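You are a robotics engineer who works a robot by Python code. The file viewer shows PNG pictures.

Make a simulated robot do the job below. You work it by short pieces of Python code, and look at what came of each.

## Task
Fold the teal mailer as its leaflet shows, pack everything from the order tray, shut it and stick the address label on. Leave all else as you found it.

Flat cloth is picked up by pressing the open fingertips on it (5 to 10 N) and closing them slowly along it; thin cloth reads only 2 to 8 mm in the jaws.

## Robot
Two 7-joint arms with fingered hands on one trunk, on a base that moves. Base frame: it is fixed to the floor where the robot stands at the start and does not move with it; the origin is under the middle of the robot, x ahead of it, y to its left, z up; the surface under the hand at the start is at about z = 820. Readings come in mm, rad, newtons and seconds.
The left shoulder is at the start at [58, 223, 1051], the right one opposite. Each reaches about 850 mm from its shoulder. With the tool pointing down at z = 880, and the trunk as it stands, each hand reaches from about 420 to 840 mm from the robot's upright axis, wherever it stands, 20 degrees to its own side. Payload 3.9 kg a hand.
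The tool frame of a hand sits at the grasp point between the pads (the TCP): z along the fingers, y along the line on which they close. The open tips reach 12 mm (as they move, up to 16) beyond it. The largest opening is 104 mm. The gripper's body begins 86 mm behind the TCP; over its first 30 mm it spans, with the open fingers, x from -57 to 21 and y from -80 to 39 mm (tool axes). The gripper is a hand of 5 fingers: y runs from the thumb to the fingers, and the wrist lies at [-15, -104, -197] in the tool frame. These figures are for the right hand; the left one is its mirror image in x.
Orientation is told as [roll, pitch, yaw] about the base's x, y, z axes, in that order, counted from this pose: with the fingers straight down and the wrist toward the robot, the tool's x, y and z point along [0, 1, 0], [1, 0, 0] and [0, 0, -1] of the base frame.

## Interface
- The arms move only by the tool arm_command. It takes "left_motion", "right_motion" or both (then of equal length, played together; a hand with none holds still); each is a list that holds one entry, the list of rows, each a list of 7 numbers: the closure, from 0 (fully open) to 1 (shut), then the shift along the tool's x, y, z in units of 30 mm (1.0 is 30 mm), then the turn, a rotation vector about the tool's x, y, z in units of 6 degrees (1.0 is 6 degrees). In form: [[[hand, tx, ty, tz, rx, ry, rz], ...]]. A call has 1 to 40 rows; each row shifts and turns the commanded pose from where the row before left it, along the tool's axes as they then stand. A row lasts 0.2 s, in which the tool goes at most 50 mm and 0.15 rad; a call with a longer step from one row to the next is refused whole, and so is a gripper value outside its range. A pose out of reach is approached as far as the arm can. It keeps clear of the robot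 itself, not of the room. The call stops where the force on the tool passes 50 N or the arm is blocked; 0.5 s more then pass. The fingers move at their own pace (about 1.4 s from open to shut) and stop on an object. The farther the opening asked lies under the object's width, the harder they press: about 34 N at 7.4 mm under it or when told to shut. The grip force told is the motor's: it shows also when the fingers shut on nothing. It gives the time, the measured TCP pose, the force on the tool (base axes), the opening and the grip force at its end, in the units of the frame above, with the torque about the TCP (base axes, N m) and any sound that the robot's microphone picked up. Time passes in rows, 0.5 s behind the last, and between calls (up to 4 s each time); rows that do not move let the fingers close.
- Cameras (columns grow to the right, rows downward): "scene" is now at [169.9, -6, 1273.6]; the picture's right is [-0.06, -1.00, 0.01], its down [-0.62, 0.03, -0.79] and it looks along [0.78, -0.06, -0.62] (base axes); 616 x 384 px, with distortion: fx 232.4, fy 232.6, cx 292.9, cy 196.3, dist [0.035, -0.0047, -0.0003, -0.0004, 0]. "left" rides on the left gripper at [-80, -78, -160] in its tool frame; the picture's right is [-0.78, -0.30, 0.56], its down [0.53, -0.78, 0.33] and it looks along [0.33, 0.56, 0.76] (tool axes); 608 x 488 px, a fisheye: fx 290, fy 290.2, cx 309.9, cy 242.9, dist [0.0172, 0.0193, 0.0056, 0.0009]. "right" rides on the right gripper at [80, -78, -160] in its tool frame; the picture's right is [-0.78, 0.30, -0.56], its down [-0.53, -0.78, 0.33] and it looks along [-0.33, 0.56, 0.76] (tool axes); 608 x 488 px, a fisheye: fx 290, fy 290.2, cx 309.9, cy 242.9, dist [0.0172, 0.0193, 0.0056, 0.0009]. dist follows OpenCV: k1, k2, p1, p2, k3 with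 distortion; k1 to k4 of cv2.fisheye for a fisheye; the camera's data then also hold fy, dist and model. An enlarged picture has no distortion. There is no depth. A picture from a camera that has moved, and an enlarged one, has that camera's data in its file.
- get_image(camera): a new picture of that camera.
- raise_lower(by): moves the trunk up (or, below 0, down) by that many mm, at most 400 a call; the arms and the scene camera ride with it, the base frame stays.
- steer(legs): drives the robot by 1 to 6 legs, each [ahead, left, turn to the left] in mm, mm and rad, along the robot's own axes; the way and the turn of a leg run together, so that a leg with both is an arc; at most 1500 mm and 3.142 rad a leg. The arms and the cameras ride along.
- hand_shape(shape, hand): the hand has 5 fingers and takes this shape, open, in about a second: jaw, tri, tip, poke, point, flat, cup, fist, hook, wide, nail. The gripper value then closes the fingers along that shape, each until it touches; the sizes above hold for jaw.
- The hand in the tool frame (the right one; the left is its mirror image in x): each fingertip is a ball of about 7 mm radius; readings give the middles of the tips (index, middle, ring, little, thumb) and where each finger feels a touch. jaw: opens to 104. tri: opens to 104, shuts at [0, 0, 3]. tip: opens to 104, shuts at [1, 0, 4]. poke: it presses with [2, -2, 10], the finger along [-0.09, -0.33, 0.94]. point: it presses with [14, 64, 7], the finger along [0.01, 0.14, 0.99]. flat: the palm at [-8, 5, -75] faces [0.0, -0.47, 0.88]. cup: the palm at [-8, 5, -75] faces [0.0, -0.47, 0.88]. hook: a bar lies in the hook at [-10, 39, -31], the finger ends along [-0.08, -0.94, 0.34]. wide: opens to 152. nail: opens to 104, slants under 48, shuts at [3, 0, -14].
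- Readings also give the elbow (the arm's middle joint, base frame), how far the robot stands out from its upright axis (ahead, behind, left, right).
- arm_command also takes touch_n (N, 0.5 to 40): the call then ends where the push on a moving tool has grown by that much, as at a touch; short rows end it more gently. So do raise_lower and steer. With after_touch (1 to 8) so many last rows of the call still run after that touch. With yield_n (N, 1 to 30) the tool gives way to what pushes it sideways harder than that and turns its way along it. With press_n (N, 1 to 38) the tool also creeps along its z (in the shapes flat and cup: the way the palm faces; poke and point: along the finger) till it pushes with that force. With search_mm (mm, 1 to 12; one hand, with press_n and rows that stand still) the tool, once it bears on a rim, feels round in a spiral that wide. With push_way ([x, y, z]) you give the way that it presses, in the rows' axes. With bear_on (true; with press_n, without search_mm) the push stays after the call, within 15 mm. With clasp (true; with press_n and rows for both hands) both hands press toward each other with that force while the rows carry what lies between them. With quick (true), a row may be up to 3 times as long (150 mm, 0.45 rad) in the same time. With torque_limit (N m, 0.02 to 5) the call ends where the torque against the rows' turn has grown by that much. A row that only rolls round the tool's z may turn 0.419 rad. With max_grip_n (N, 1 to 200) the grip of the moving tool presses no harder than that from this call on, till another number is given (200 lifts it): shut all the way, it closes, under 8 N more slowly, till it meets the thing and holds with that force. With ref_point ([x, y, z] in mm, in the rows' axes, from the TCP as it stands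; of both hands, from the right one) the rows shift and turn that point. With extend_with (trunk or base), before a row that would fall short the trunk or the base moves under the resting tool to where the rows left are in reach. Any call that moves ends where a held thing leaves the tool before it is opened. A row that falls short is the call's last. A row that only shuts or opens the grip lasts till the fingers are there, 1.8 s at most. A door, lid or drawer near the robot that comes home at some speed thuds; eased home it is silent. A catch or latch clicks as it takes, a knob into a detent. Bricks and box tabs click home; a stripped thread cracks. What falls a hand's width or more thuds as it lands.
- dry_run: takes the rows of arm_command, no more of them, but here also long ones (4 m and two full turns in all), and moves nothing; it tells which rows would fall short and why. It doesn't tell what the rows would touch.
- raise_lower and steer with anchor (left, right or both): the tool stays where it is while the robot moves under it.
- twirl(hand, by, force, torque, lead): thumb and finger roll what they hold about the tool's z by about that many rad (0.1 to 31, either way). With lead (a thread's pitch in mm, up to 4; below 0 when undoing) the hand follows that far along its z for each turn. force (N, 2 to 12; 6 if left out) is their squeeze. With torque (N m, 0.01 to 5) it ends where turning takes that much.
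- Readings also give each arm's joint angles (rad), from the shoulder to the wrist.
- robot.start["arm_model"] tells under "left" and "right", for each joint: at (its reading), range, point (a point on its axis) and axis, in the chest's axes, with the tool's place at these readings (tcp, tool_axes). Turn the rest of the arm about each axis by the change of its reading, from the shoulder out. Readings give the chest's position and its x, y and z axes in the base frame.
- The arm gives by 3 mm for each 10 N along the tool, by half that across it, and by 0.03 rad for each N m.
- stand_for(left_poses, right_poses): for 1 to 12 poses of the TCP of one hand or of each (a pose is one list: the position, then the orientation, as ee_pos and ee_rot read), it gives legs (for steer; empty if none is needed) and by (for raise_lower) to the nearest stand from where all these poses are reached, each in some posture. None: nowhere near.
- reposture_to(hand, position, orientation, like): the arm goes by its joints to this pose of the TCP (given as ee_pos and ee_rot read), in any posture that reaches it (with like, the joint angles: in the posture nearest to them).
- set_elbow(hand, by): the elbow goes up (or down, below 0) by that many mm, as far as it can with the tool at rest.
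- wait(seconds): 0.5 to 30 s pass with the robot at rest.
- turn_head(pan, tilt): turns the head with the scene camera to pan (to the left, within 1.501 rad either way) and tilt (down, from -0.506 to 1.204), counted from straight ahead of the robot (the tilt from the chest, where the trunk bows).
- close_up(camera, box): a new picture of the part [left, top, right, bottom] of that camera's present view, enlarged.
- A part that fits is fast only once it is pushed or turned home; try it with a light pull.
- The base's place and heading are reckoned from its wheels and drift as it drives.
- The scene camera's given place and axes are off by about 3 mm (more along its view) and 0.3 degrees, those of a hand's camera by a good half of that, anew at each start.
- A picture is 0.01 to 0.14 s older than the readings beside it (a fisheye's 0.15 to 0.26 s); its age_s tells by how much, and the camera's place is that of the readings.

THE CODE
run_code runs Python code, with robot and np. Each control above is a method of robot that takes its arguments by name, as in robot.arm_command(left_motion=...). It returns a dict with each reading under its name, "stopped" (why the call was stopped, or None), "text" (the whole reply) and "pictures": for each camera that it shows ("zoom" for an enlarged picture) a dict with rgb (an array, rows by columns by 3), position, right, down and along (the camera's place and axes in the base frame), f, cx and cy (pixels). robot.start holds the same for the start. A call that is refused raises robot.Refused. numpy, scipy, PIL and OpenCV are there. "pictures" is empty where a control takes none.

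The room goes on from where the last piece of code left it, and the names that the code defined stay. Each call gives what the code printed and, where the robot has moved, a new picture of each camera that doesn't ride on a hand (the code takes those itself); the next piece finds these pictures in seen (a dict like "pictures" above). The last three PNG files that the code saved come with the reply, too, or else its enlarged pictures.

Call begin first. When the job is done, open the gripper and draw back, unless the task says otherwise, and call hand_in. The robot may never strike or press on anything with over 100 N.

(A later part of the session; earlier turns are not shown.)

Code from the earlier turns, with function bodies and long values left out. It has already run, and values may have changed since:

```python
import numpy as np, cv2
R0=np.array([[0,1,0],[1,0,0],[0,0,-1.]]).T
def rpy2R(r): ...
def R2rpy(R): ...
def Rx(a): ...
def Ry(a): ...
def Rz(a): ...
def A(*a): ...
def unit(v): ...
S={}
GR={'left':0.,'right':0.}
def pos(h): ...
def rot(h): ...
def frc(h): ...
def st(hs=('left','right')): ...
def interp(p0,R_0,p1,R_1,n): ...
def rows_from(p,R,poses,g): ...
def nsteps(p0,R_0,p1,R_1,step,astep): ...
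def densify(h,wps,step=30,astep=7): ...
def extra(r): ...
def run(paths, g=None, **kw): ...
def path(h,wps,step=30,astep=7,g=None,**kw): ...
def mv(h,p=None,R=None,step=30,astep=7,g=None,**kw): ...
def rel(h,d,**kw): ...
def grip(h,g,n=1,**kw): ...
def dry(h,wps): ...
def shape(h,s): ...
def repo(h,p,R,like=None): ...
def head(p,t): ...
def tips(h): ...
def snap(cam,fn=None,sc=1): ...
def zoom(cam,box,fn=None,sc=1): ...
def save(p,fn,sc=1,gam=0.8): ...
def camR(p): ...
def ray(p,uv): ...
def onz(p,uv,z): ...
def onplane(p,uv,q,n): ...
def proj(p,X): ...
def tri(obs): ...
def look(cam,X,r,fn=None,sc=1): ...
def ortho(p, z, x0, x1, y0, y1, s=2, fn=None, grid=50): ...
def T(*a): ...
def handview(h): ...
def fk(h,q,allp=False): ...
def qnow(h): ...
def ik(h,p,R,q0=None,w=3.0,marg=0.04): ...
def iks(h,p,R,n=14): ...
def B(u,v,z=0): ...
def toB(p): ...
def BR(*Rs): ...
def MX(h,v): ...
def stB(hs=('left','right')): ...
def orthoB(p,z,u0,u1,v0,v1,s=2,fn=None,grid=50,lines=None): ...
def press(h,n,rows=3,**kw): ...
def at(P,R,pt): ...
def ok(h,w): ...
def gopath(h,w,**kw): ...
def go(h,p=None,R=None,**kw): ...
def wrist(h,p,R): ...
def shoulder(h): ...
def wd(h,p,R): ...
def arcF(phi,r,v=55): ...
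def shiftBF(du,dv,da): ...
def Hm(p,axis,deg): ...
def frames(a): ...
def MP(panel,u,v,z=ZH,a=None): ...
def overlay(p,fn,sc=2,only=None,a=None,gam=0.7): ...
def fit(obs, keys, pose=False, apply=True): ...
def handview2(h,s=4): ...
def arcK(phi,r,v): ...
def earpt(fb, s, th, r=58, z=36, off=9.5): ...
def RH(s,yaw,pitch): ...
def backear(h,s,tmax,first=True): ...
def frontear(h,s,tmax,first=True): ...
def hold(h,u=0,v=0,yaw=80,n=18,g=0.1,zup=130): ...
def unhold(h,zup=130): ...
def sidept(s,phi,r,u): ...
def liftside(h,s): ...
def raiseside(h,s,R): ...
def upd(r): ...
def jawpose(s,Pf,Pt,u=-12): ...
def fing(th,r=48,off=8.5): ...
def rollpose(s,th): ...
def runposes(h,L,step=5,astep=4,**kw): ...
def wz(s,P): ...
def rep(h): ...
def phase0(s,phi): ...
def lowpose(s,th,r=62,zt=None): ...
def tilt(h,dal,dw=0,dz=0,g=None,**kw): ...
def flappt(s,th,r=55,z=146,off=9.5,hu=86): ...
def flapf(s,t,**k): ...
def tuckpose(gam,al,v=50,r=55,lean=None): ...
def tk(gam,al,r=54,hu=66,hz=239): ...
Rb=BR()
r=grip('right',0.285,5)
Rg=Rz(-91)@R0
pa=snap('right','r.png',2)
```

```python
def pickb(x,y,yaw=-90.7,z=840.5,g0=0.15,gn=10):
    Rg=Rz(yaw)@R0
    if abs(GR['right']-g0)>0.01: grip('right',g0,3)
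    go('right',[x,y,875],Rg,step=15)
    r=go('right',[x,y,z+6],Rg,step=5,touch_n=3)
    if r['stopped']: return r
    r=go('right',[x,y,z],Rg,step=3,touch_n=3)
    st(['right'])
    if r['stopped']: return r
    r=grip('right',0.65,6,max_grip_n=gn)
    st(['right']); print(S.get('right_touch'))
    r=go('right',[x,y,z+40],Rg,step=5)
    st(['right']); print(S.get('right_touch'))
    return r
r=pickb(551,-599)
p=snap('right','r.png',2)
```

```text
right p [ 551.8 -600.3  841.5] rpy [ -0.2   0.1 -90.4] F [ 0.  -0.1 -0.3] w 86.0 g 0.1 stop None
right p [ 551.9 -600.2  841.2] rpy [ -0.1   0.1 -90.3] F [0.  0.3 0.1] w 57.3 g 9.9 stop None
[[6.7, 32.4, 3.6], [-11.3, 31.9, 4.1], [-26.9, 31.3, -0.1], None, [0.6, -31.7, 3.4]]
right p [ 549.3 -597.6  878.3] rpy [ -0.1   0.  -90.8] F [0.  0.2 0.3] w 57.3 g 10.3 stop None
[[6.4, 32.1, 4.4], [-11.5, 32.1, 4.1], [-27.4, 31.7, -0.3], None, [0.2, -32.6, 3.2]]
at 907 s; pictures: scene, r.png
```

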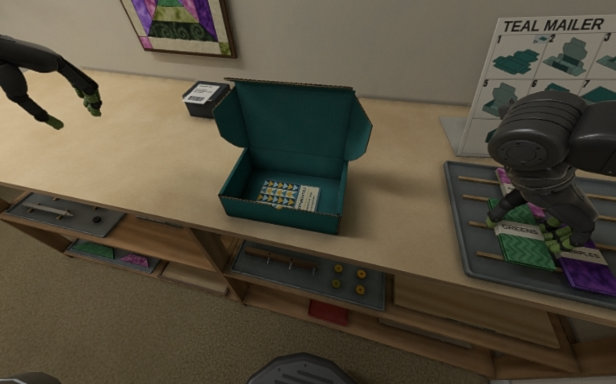

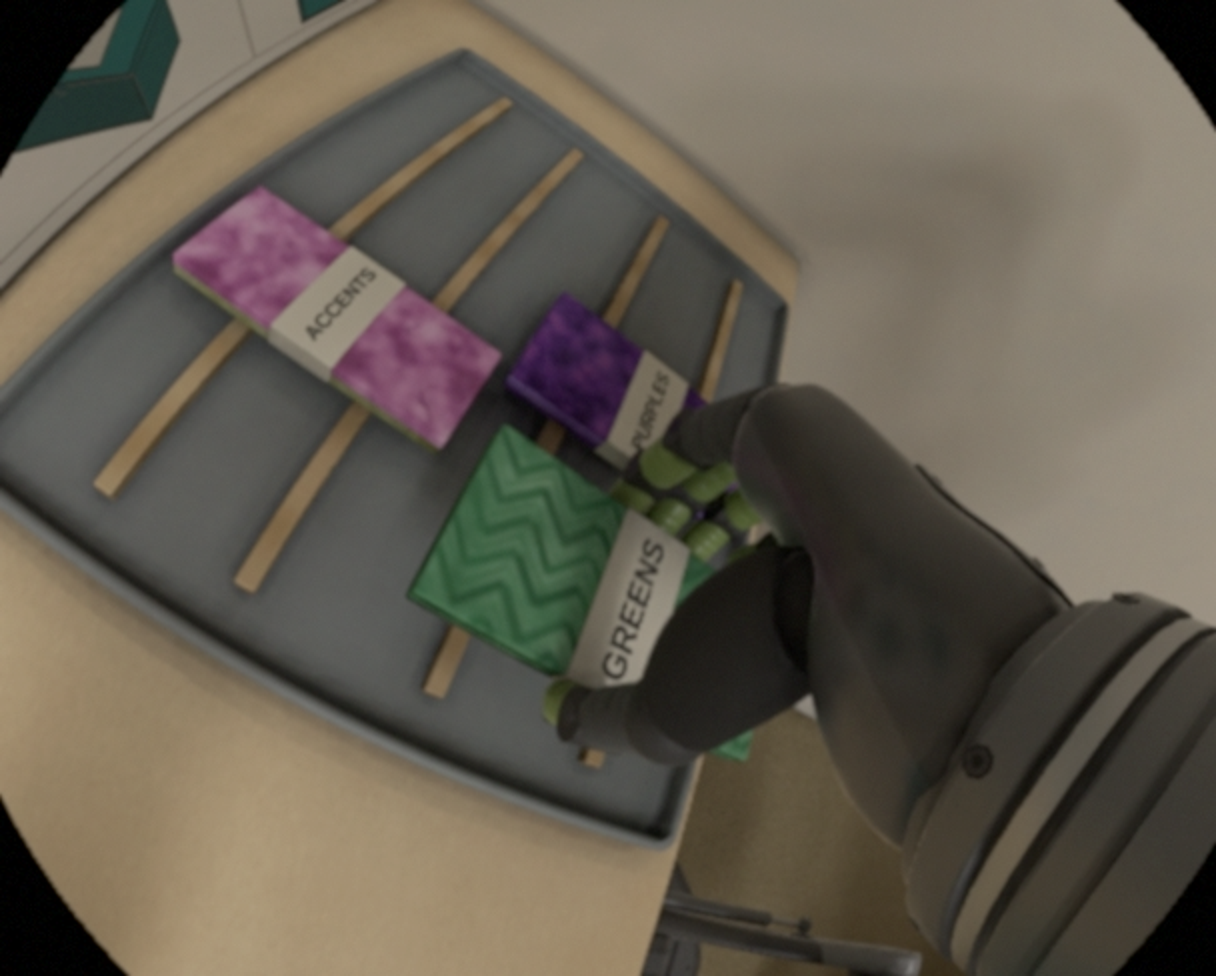

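```python
def carry(u,v):
    w=[([535,-560,935],Rz(-70)@R0),([515,-480,945],Rz(-35)@R0),(B(-72,-250,125),BR(Rz(-5))),(B(-72,-40,125),Rb),(B(u-10,v,112),Rb),(B(u,v,85),Rb)]
    return gopath('right',w,step=22,astep=5)
def placeb(u,v,zexp,gopen=0.25):
    r=go('right',B(u,v,zexp+12),Rb,step=8,touch_n=4)
    if not r['stopped']: r=go('right',B(u,v,zexp-8),Rb,step=3,touch_n=2.5)
    stB(['right'])
    return r
carry(-4,8)
r=placeb(-4,8,18)
p=snap('right','r.png',2)
```

```text
>> stopped in row 6 (right hand): the force on the tool changed by as much as was asked; the commanded pose now lies on the row's line, as far along as the tool got
right tcpB [-2.2  9.5 20. ] FB [ 1.5 -0.4  1.1] w 57.6 g 9.6 q [ 1.75 -0.09 -1.64  1.52  0.94 -1.53  1.64] stop stopped in row 6 (right hand): the force on the tool changed by as much as was asked; the commanded pose now lies on the row's line, as far along as the tool got
at 919 s; pictures: scene, r.png
```

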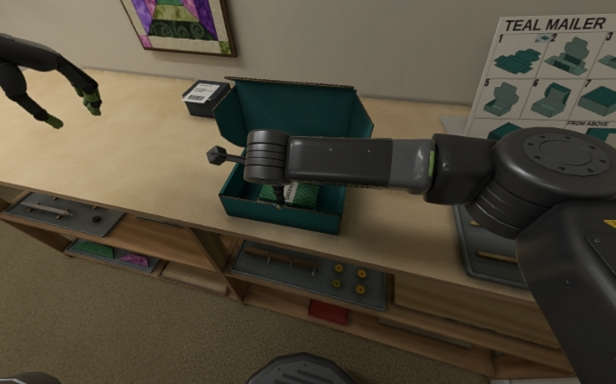

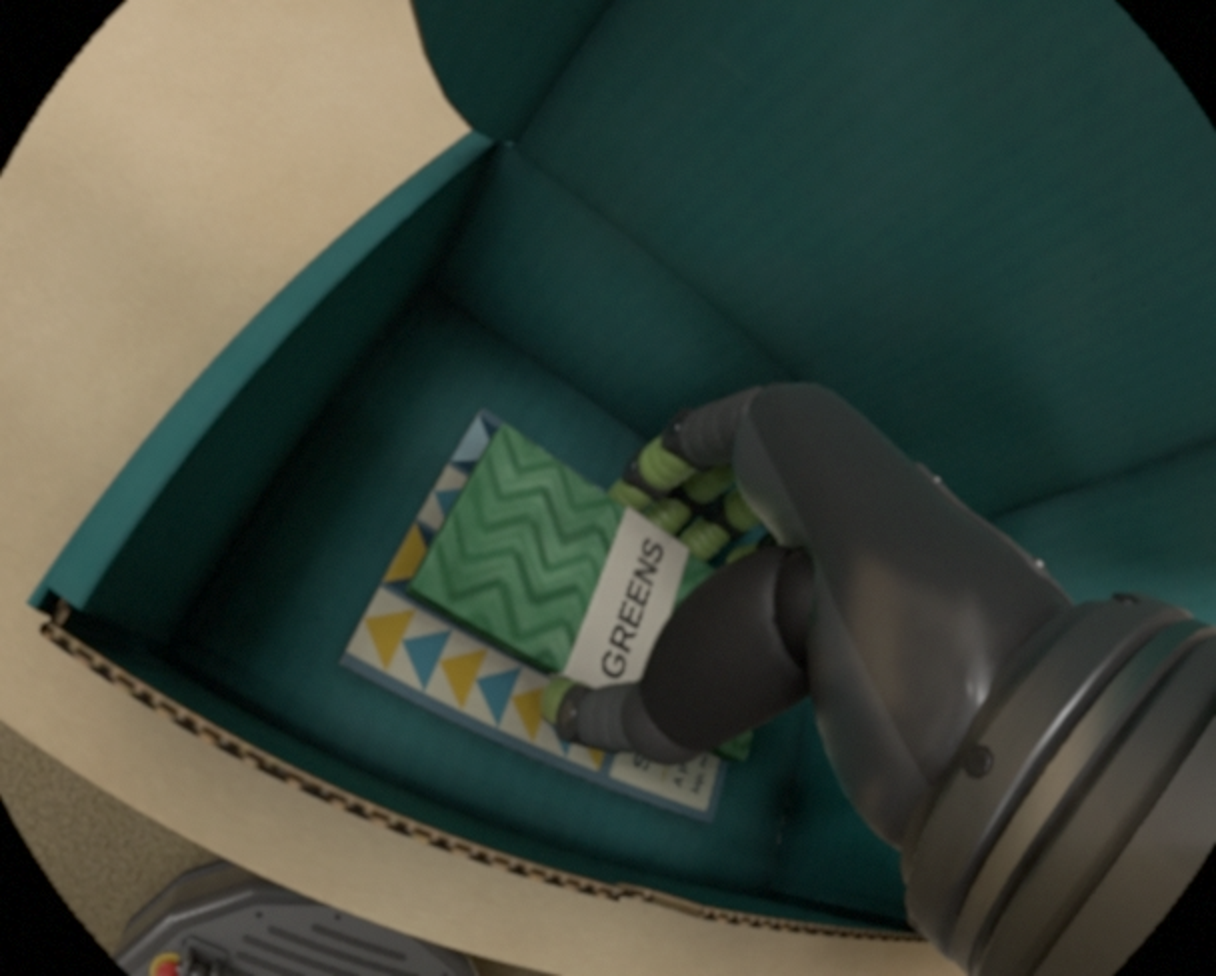

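```python
def release_back():
    p0=toB(pos('right'))
    go('right',B(p0[0],p0[1],p0[2]+1.5),Rb)
    grip('right',0.22,5)
    gopath('right',[(B(p0[0],p0[1],p0[2]+25),Rb)],step=6)
    gopath('right',[(B(p0[0]-4,p0[1],100),Rb),(B(-72,-40,130),Rb)],step=18)
    pp=snap('right','rin.png',2)
    gopath('right',[(B(-72,-250,130),BR(Rz(-5))),([520,-520,945],Rz(-50)@R0),([545,-640,925],Rz(-90)@R0)],step=30,astep=7)
    return pp
release_back()
r=pickb(551,-708.5)
p=snap('right','r.png',2)
```

```text
right p [ 549.8 -708.7  840.6] rpy [  0.1   0.1 -90.7] F [ 0.1  0.  -0.2] w 88.9 g 0.1 stop None
right p [ 548.5 -709.4  839.3] rpy [  0.1   0.2 -90.8] F [0.7 0.3 0.7] w 58.9 g 10.3 stop None
[[6.6, 31.3, 3.8], [-10.6, 30.2, 3.9], [-27.0, 29.3, -0.4], None, [0.4, -31.4, 3.1]]
right p [ 552.6 -708.7  879.6] rpy [ -0.5   0.1 -90.8] F [ 0.5 -0.6  0.2] w 58.7 g 10.2 stop None
[[5.9, 31.2, 3.4], [-11.0, 30.6, 4.0], [-27.2, 31.7, 0.1], None, [-1.4, -32.1, 3.0]]
at 939 s; pictures: scene, rin.png, r.png
```

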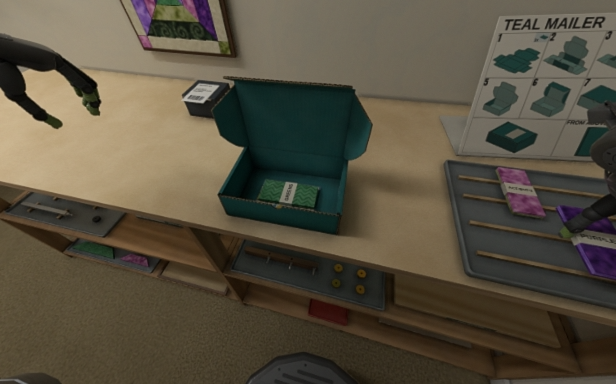

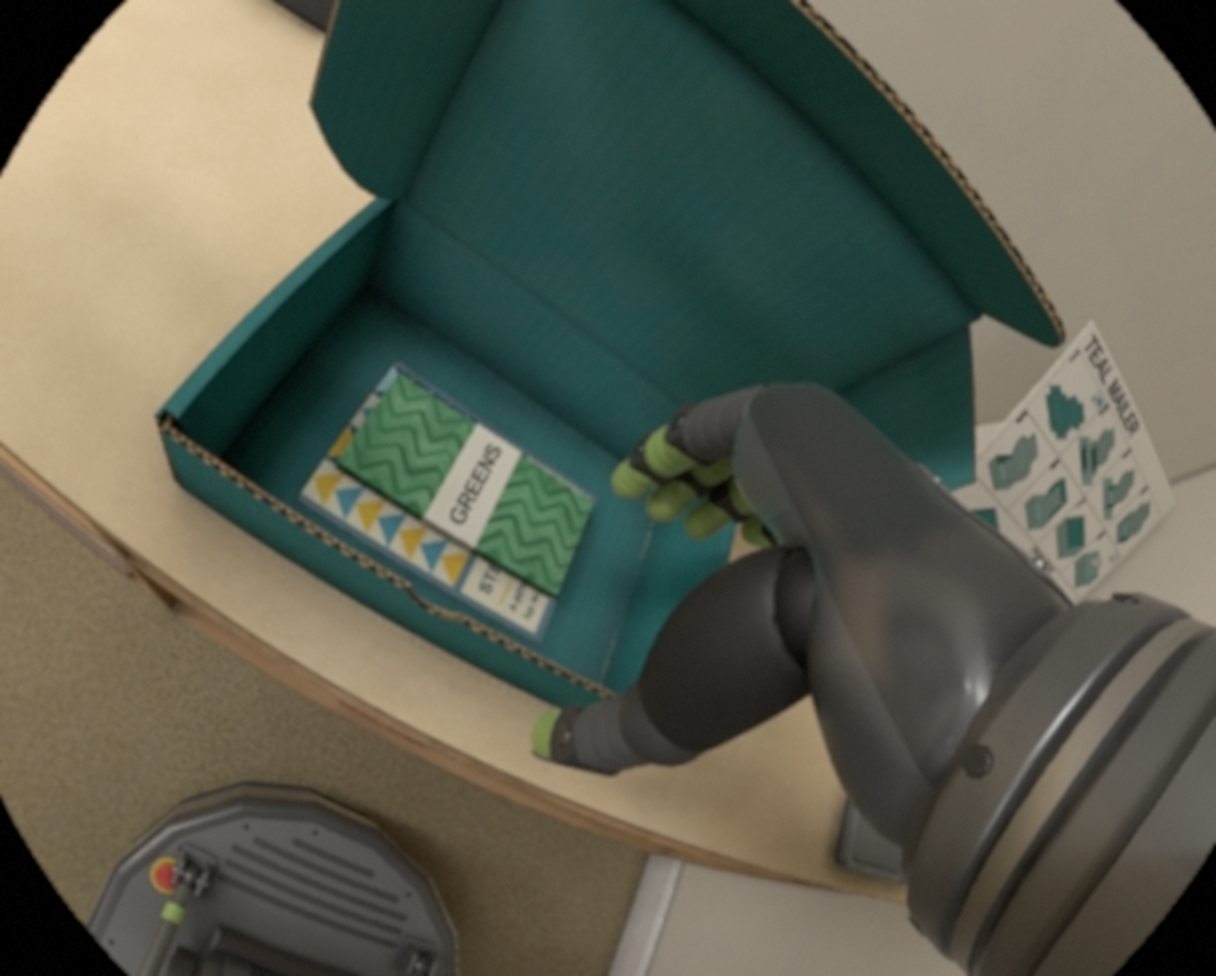

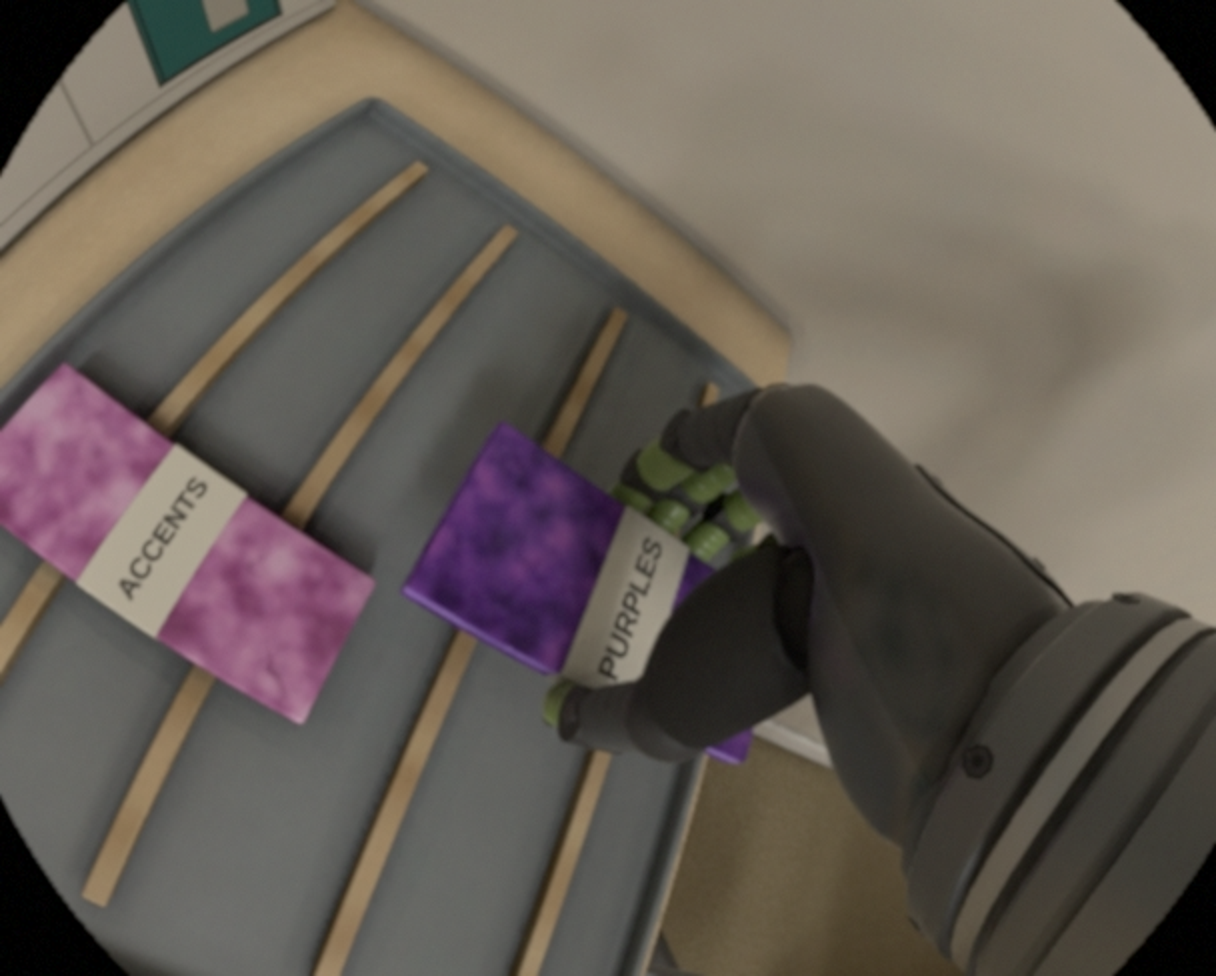

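```python
carry(-4,8)
r=placeb(-4,8,30)
p=snap('right','r.png',2)
```

```text
>> stopped in row 7 (right hand): the force on the tool changed by as much as was asked; the commanded pose now lies on the row's line, as far along as the tool got
right tcpB [-2.5  6.8 28.1] FB [-1.1  0.   0.6] w 57.1 g 10.0 q [ 1.74 -0.08 -1.61  1.54  0.93 -1.56  1.62] stop stopped in row 7 (right hand): the force on the tool changed by as much as was asked; the commanded pose now lies on the row's line, as far along as the tool got
at 952 s; pictures: scene, r.png
```

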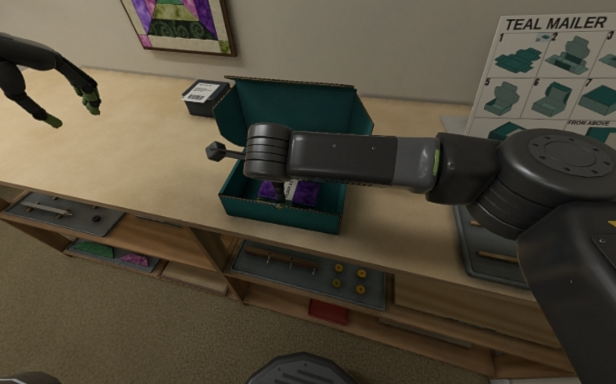

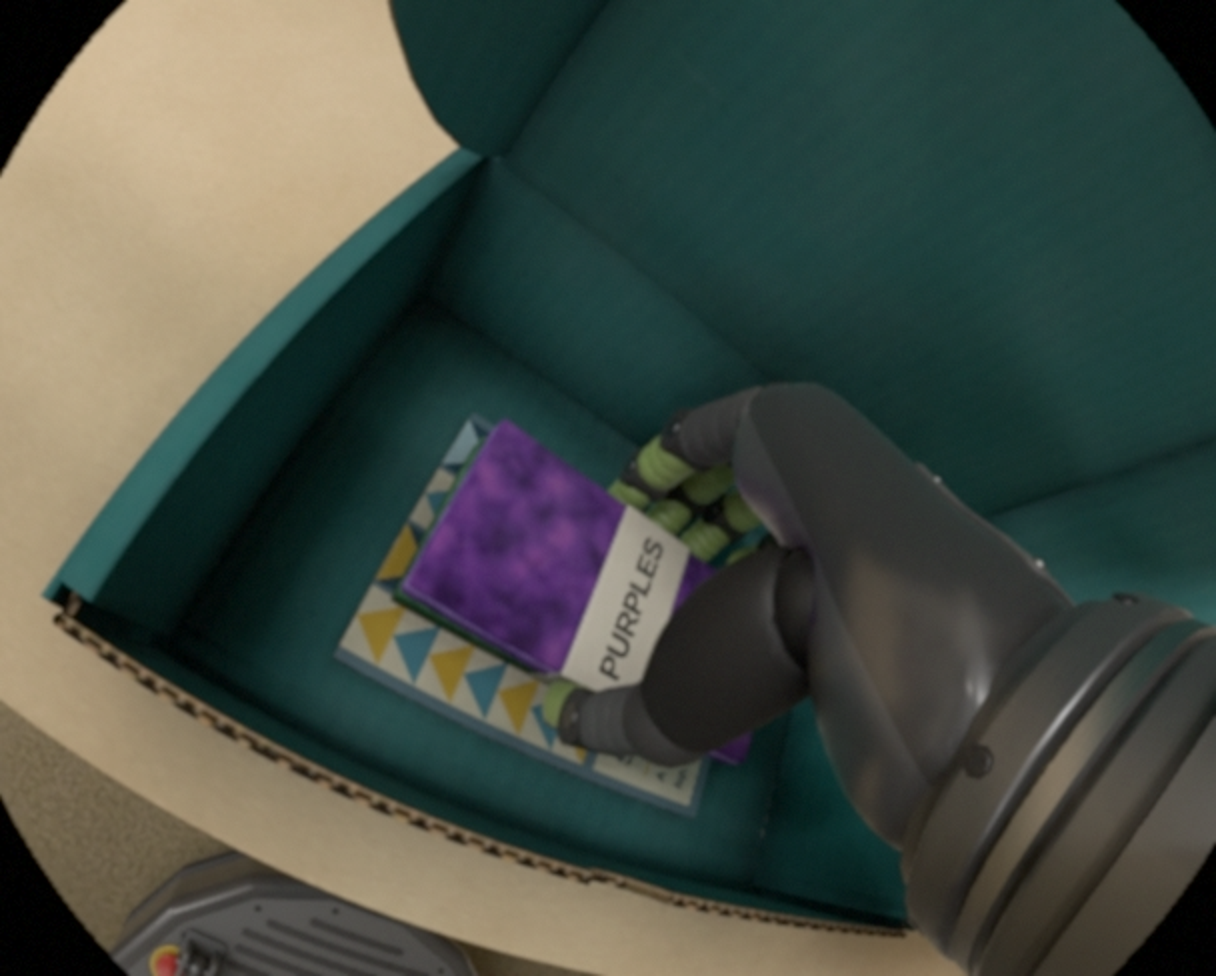

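```python
release_back()
go('right',[680,-659,915],Rz(-90.7)@R0)
r=pickb(692,-659,g0=0.22)
p=snap('right','r.png',2)
```

```text
right p [ 692.  -658.7  840.6] rpy [  0.1   0.1 -90.6] F [ 1.3 -0.4 -0.5] w 79.8 g 0.2 stop None
right p [ 691.9 -659.1  840.8] rpy [  0.    0.1 -90.4] F [1.7 0.3 0.8] w 48.7 g 10.0 stop None
[[6.6, 27.1, 3.5], [-11.1, 25.6, 4.5], [-27.0, 26.4, -0.1], None, [-0.1, -27.4, 3.2]]
right p [ 694.3 -658.4  880.2] rpy [  0.    0.1 -90.9] F [ 0.1 -0.2  0.3] w 47.6 g 10.0 stop None
[[7.2, 26.9, 4.1], [-11.1, 26.2, 4.1], [-26.3, 25.4, 0.4], None, [0.6, -26.9, 3.2]]
at 971 s; pictures: scene, rin.png, r.png
```

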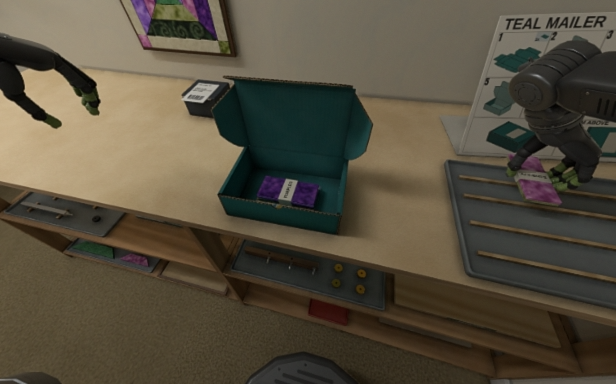

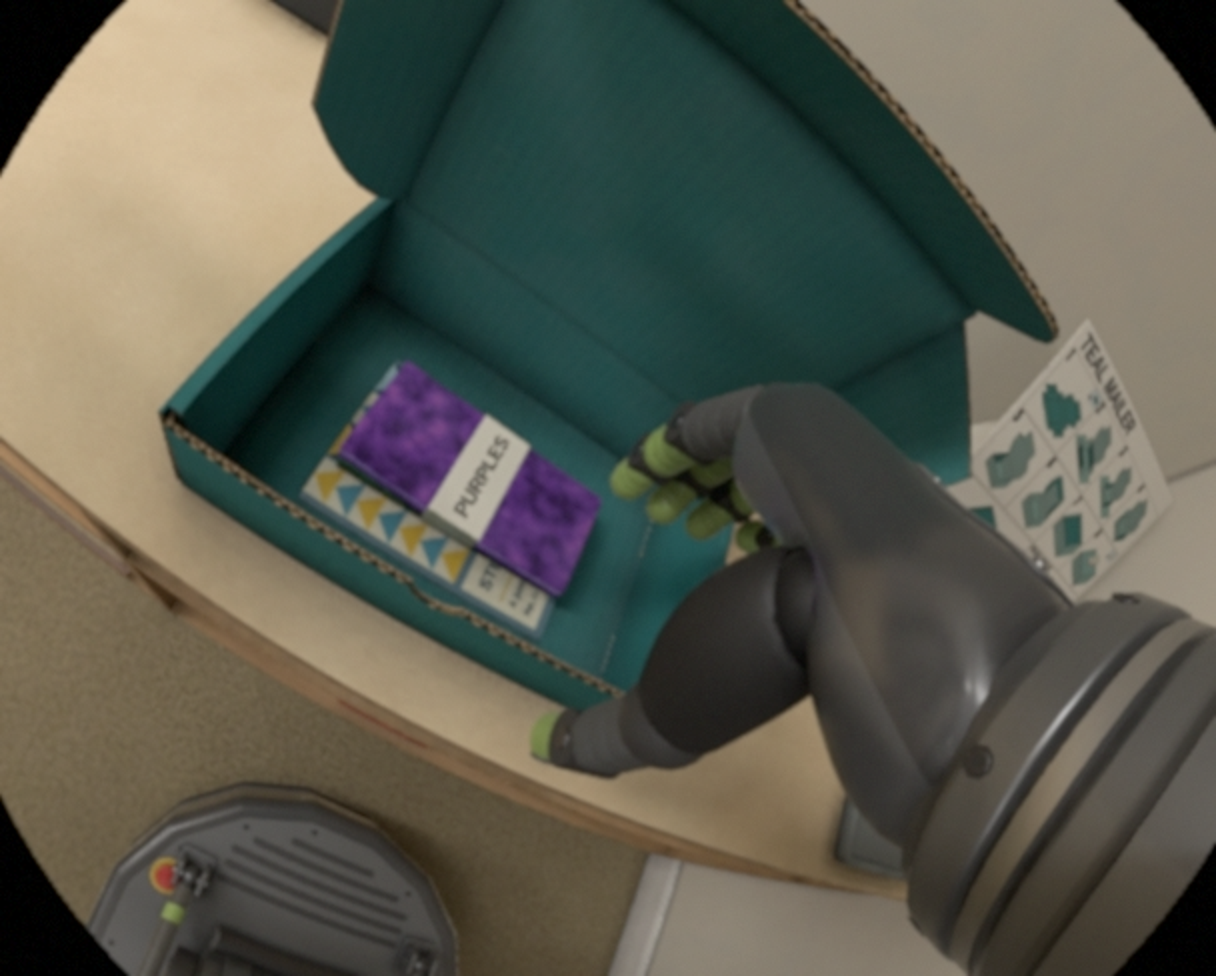

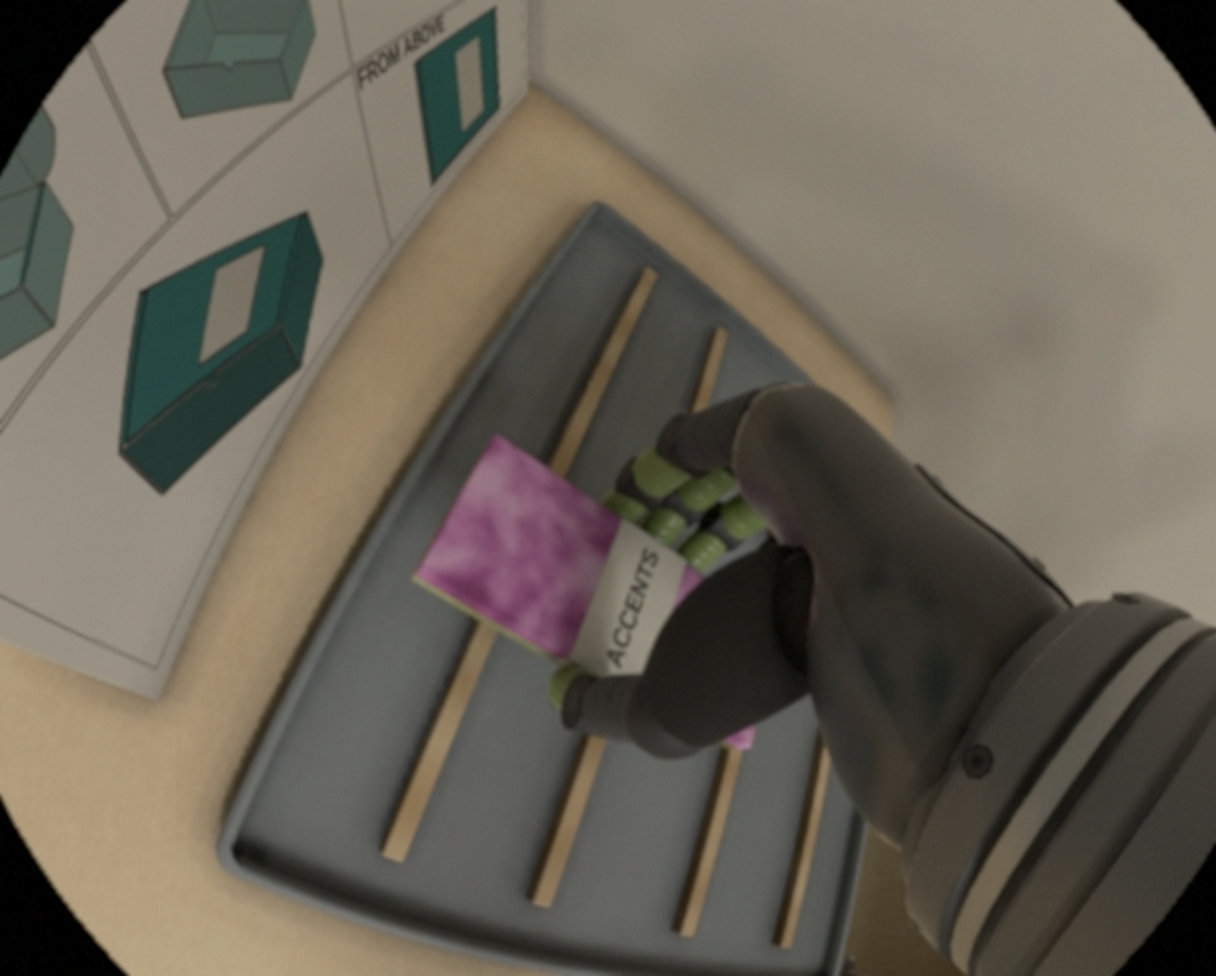

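```python
carry(-4,8)
r=placeb(-4,8,42)
p0=toB(pos('right'))
if r['stopped'] and p0[2]<48:
    go('right',B(p0[0],p0[1],p0[2]+1.5),Rb)
    grip('right',0.25,5)
    gopath('right',[(B(p0[0],p0[1],p0[2]+25),Rb)],step=6)
    gopath('right',[(B(p0[0]-4,p0[1],100),Rb),(B(-72,-40,130),Rb)],step=18)
p=snap('right','r.png',2)
```

```text
>> stopped in row 7 (right hand): the force on the tool changed by as much as was asked; the commanded pose now lies on the row's line, as far along as the tool got
right tcpB [-3.4  8.  40.9] FB [0.9 0.2 1.5] w 48.0 g 10.4 q [ 1.81 -0.08 -1.64  1.54  1.   -1.52  1.64] stop stopped in row 7 (right hand): the force on the tool changed by as much as was asked; the commanded pose now lies on the row's line, as far along as the tool got
at 990 s; pictures: scene, r.png
```

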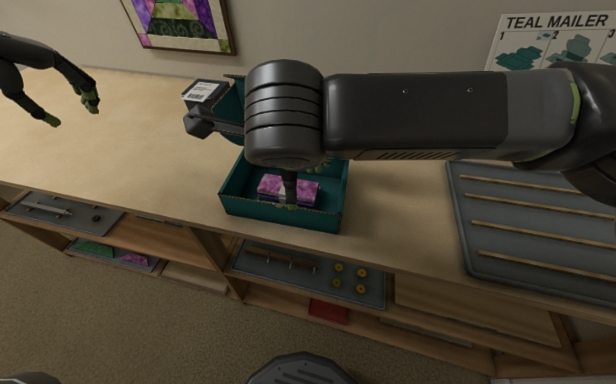

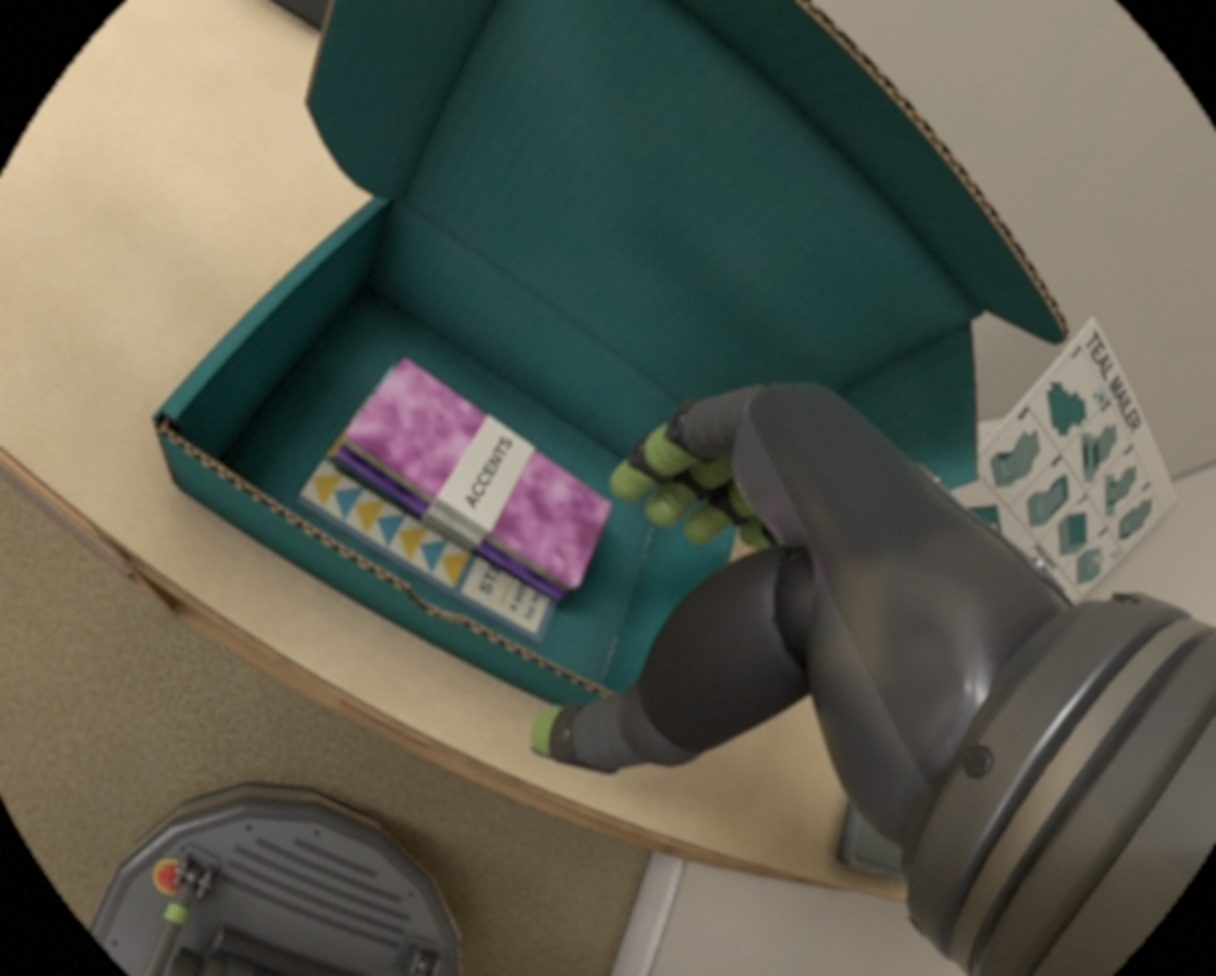

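```python
gopath('right',[(B(-80,-250,135),BR(Rz(10))),([500,-560,1000],Rz(25)@R0)],step=30,astep=7)
head(-0.55,0.75)
zt=zoom('scene',[200,90,440,240],'zt.png',2)
r=upd(robot.steer(legs=[[0,143,0]])); print(r['text'][-700:])
head(0,0.72)
zs=zoom('scene',[150,60,470,300],'zs.png',2)
overlay(zs,'ov.png',sc=2)
st()
```

```text
-419.0, 1001.7]
right_ee_rot: [-0.002, -0.004, 0.44]
right_contact_force: [-0.7, 0.1, 0.4]
right_ft_torque: [-0.01, 0.01, 0.02]
right_width: 78.0
right_grasp_force: 0.1
right_shape: jaw
right_fingertips: [[6.0, 46.3, 3.7], [-11.9, 45.5, 4.2], [-28.2, 46.1, 1.5], [-42.4, 47.7, -13.5], [-0.2, -47.3, 3.4]]
right_joint angles: [1.899, 1.302, -1.225, 2.18, 1.602, -1.381, 0.49]
right_elbow: [237.0, -696.0, 1083.0]
trunk travel left (down, up): [-179.0, 212.0]
robot x, y, heading: [75.1, -164.3, 0.008]
stands out: [500.0, 423.0, 618.0, 603.0]
chest position: [92.3, -161.0, 1061.6]
chest axes: [[0.987, 0.0087, -0.1607], [-0.0091, 1.0, -0.0016], [0.1607, 0.0031, 0.987]]
head pan, tilt: [-0.55, 0.749]
left p [ 495.2  344.2 1039.4] rpy [ -0.2  -0.1 -29.9] F [-0.3 -0.3 -0.6] w 43.0 g 0.1 stop None
right p [ 502.4 -420.5 1001.8] rpy [ 0.  -0.2 25.2] F [ 0.  -0.1 -1.2] w 78.0 g 0.0 stop None
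at 998 s; pictures: scene, zt.png, zs.png, ov.png
```

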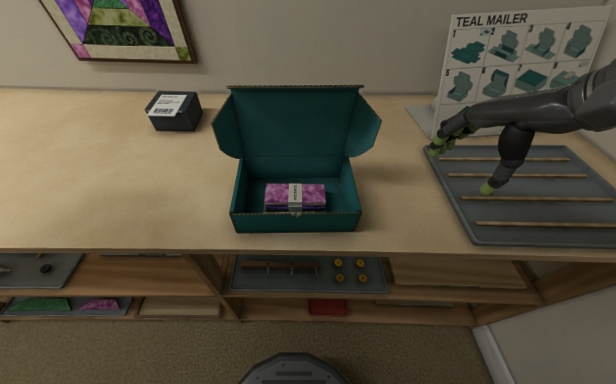

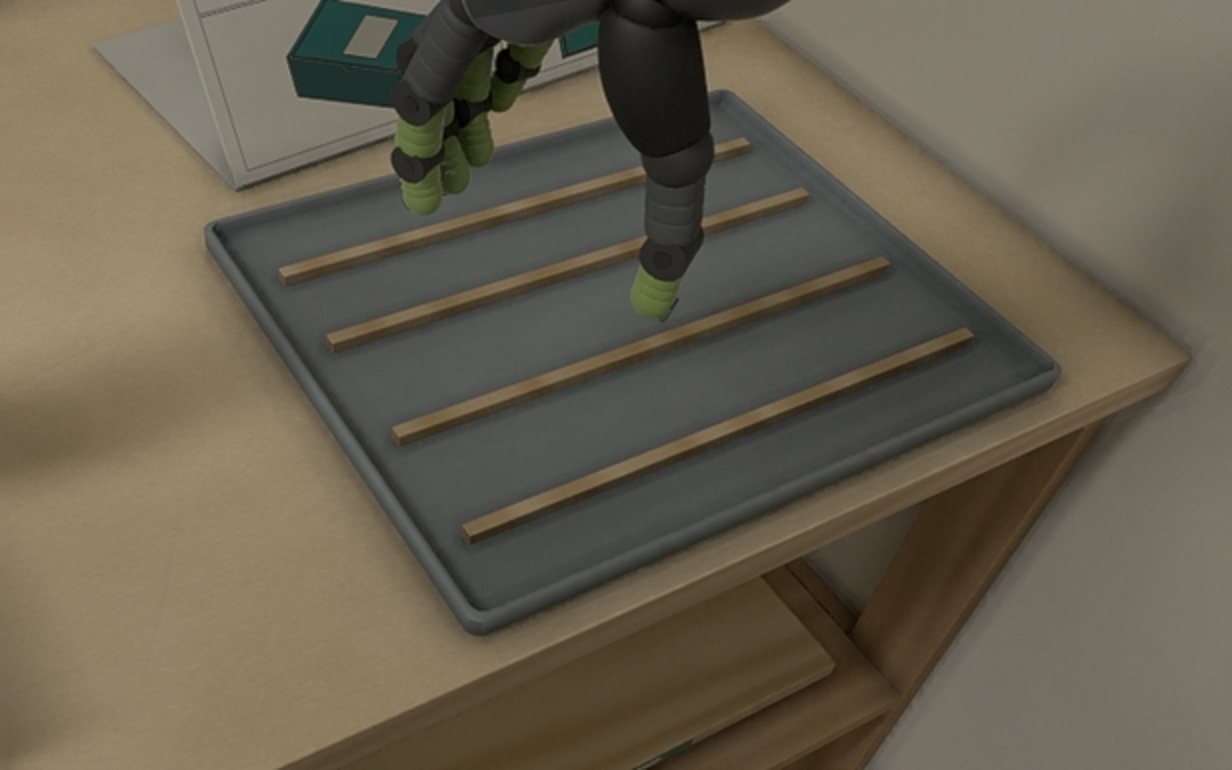

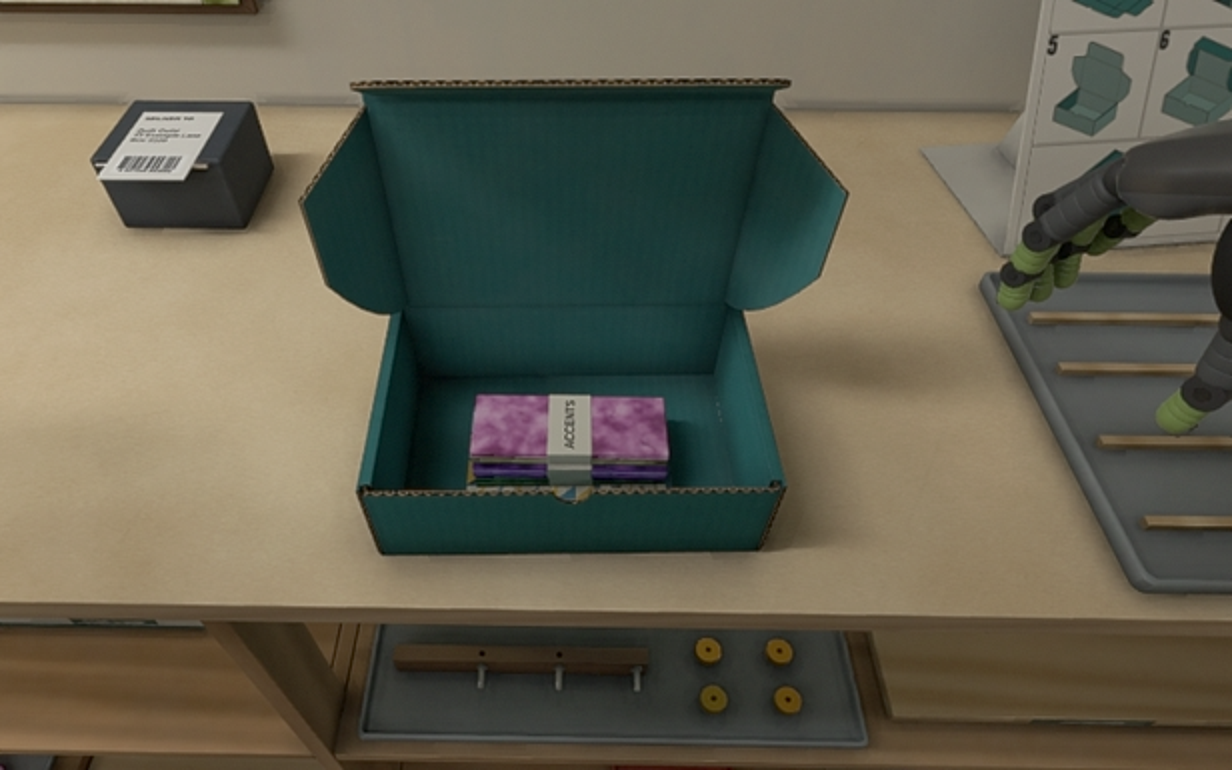

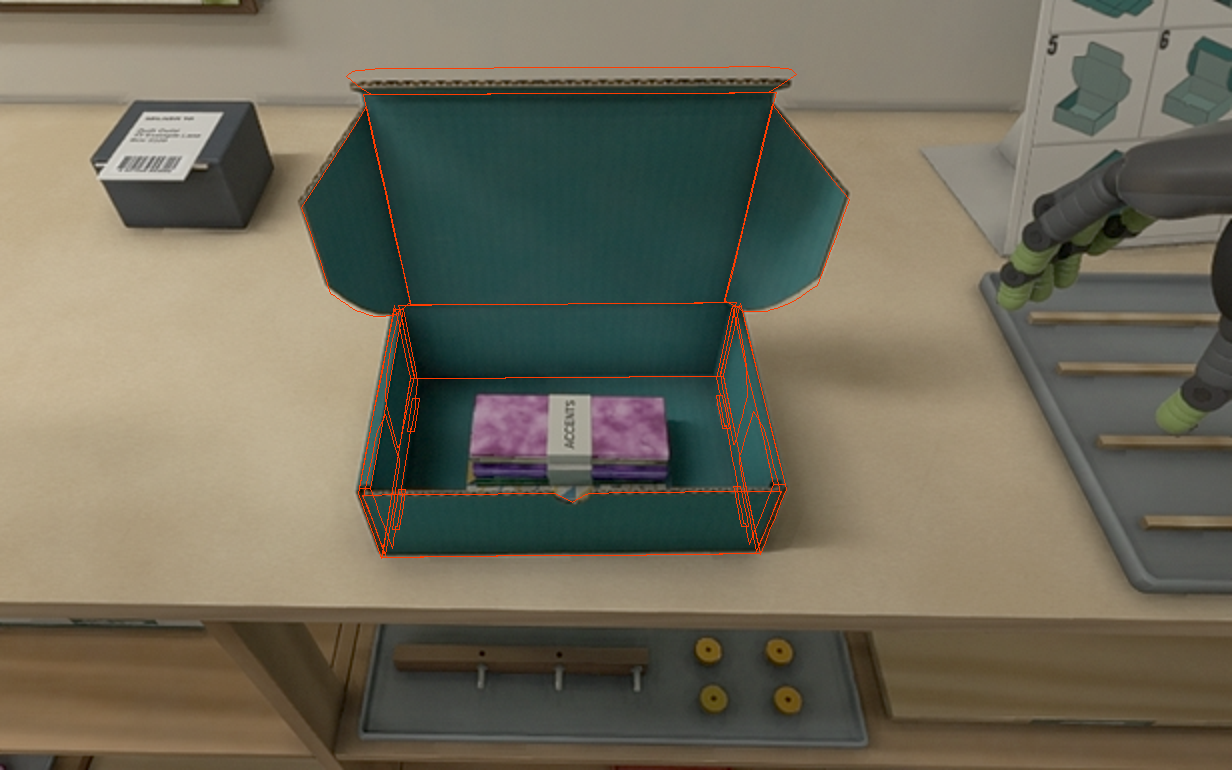

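```python
fit([(zs,2,'F',(-158,123.5),(362,491)),(zs,2,'F',(-158,-123.5),(783,489)),(zs,2,'F',(-82.5,126.5),(381,553)),(zs,2,'F',(-82.5,-126.5),(761,549)),
     (zs,2,'L',(320,115),(364,94)),(zs,2,'L',(320,-115),(775,92)),(zs,2,'DL',(290,181.5),(302,200)),(zs,2,'DR',(290,-181.5),(847,193))],['L','DL','DR'],pose=True,apply=False)
print(toB(MP('L',158.5,0)).round(1), toB(MP('L',320,0)).round(1))
def Bv(d): return B(*d)-B(0,0,0)
HU,HZ=83.5,77.3
def lidfr(th):
    t=np.radians(th); return B(HU,0,HZ), Bv([-np.cos(t),0,np.sin(t)]), Bv([-np.sin(t),0,-np.cos(t)])
def cpose(s,th,D,r=118,d=38,beta=30,gam=0,extra=0,vo=0,thumb=(0,-29.3,3.2)):
    H,er,n=lidfr(th); o=Bv([0,s,0]); b=np.radians(beta); Dr=np.radians(D)
    z=-np.cos(b)*o+np.sin(b)*n; y=-np.sin(b)*o-np.cos(b)*n
    g=np.radians(gam); z=np.cos(g)*z-np.sin(g)*er
    R=np.column_stack([np.cross(y,z),y,z])
    P=H+r*er+o*(114.5+d*np.cos(Dr)+8.5*np.sin(Dr)+extra)+n*(d*np.sin(Dr)-8.5*np.cos(Dr))+Bv([0,vo,0])
    return at(P,R,thumb)
for h,s in (('left',1),('right',-1)):
  for gam in (0,20):
    w=[cpose(s,84,58,extra=60,gam=gam),cpose(s,84,58,gam=gam),cpose(s,84,92,gam=gam)]+[cpose(s,t,92,gam=gam) for t in (70,55,40,28)]
    print(h,gam,[wd(h,*x) for x in w], dry(h,w).split('\n')[0][:300])
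```

```text
{'L': 4.4, 'DL': 60.7, 'DR': 55.5, 'du': 2.5, 'dv': -0.0, 'da': -0.1} res [ 2.  1. -2. -1.  2.  1. -2.  1.  0. -3. -0. -3. -1.  2.  1.  2.]
[83.8 -0.  77.5] [ 72.6  -0.  238.6]
left 0 [553, 537, 523, 500, 479, 464, 457] every row is in reach
left 20 [539, 522, 508, 468, 430, 402, 389] every row is in reach
right 0 [565, 547, 532, 509, 488, 473, 466] every row is in reach
right 20 [550, 532, 517, 477, 440, 412, 399] every row is in reach
at 998 s; pictures: scene
```

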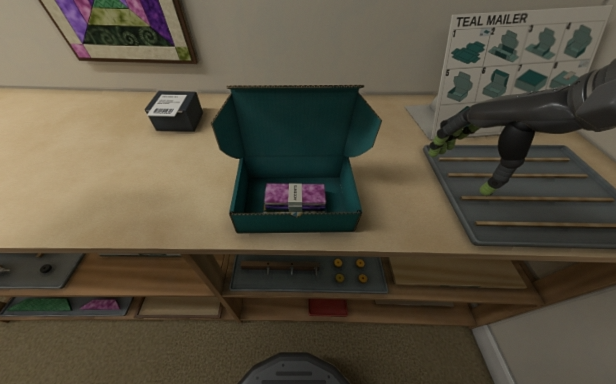

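```python
GAM=10
grip('right',0.6,3,max_grip_n=200)
wl=[cpose(1,84.5,60,extra=120,gam=GAM),cpose(1,84.5,60,extra=35,gam=GAM)]
wr=[cpose(-1,84.5,56,extra=120,gam=GAM),cpose(-1,84.5,56,extra=35,gam=GAM)]
gopath('left',wl[:1],step=30,astep=7); gopath('right',wr[:1],step=30,astep=7)
gopath('left',wl[1:],step=15); gopath('right',wr[1:],step=15)
stB()
print(S['left_elbow'],S['right_elbow'],S['left_fingertips'],S['right_fingertips'])
pl=snap('left','l.png',2); pr=snap('right','r.png',2)
overlay(pl,'l.png',sc=2); overlay(pr,'r.png',sc=2)
```

```text
left tcpB [ 69.3 167.  195.2] FB [1.2 0.4 0.1] w 43.0 g 0.2 q [ 1.29  0.8  -0.83  1.25  2.46 -1.2   0.14] stop None
right tcpB [  72.5 -165.5  194.5] FB [-0.2 -0.4  0.1] w 41.8 g 0.1 q [ 1.31  0.77 -0.83  1.18  2.46 -1.26  0.11] stop None
[346.7, 286.2, 964.1] [364.9, -602.2, 965.8] [[-6.5, 28.3, 4.1], [10.5, 28.2, 3.8], [26.7, 28.8, -0.2], [42.5, 30.1, -12.1], [0.1, -29.3, 3.2]] [[6.4, 28.4, 3.6], [-10.8, 28.3, 3.2], [-26.6, 29.8, 1.5], [-42.0, 31.4, -11.6], [-1.0, -28.8, 3.4]]
at 1010 s; pictures: scene, l.png, r.png
```

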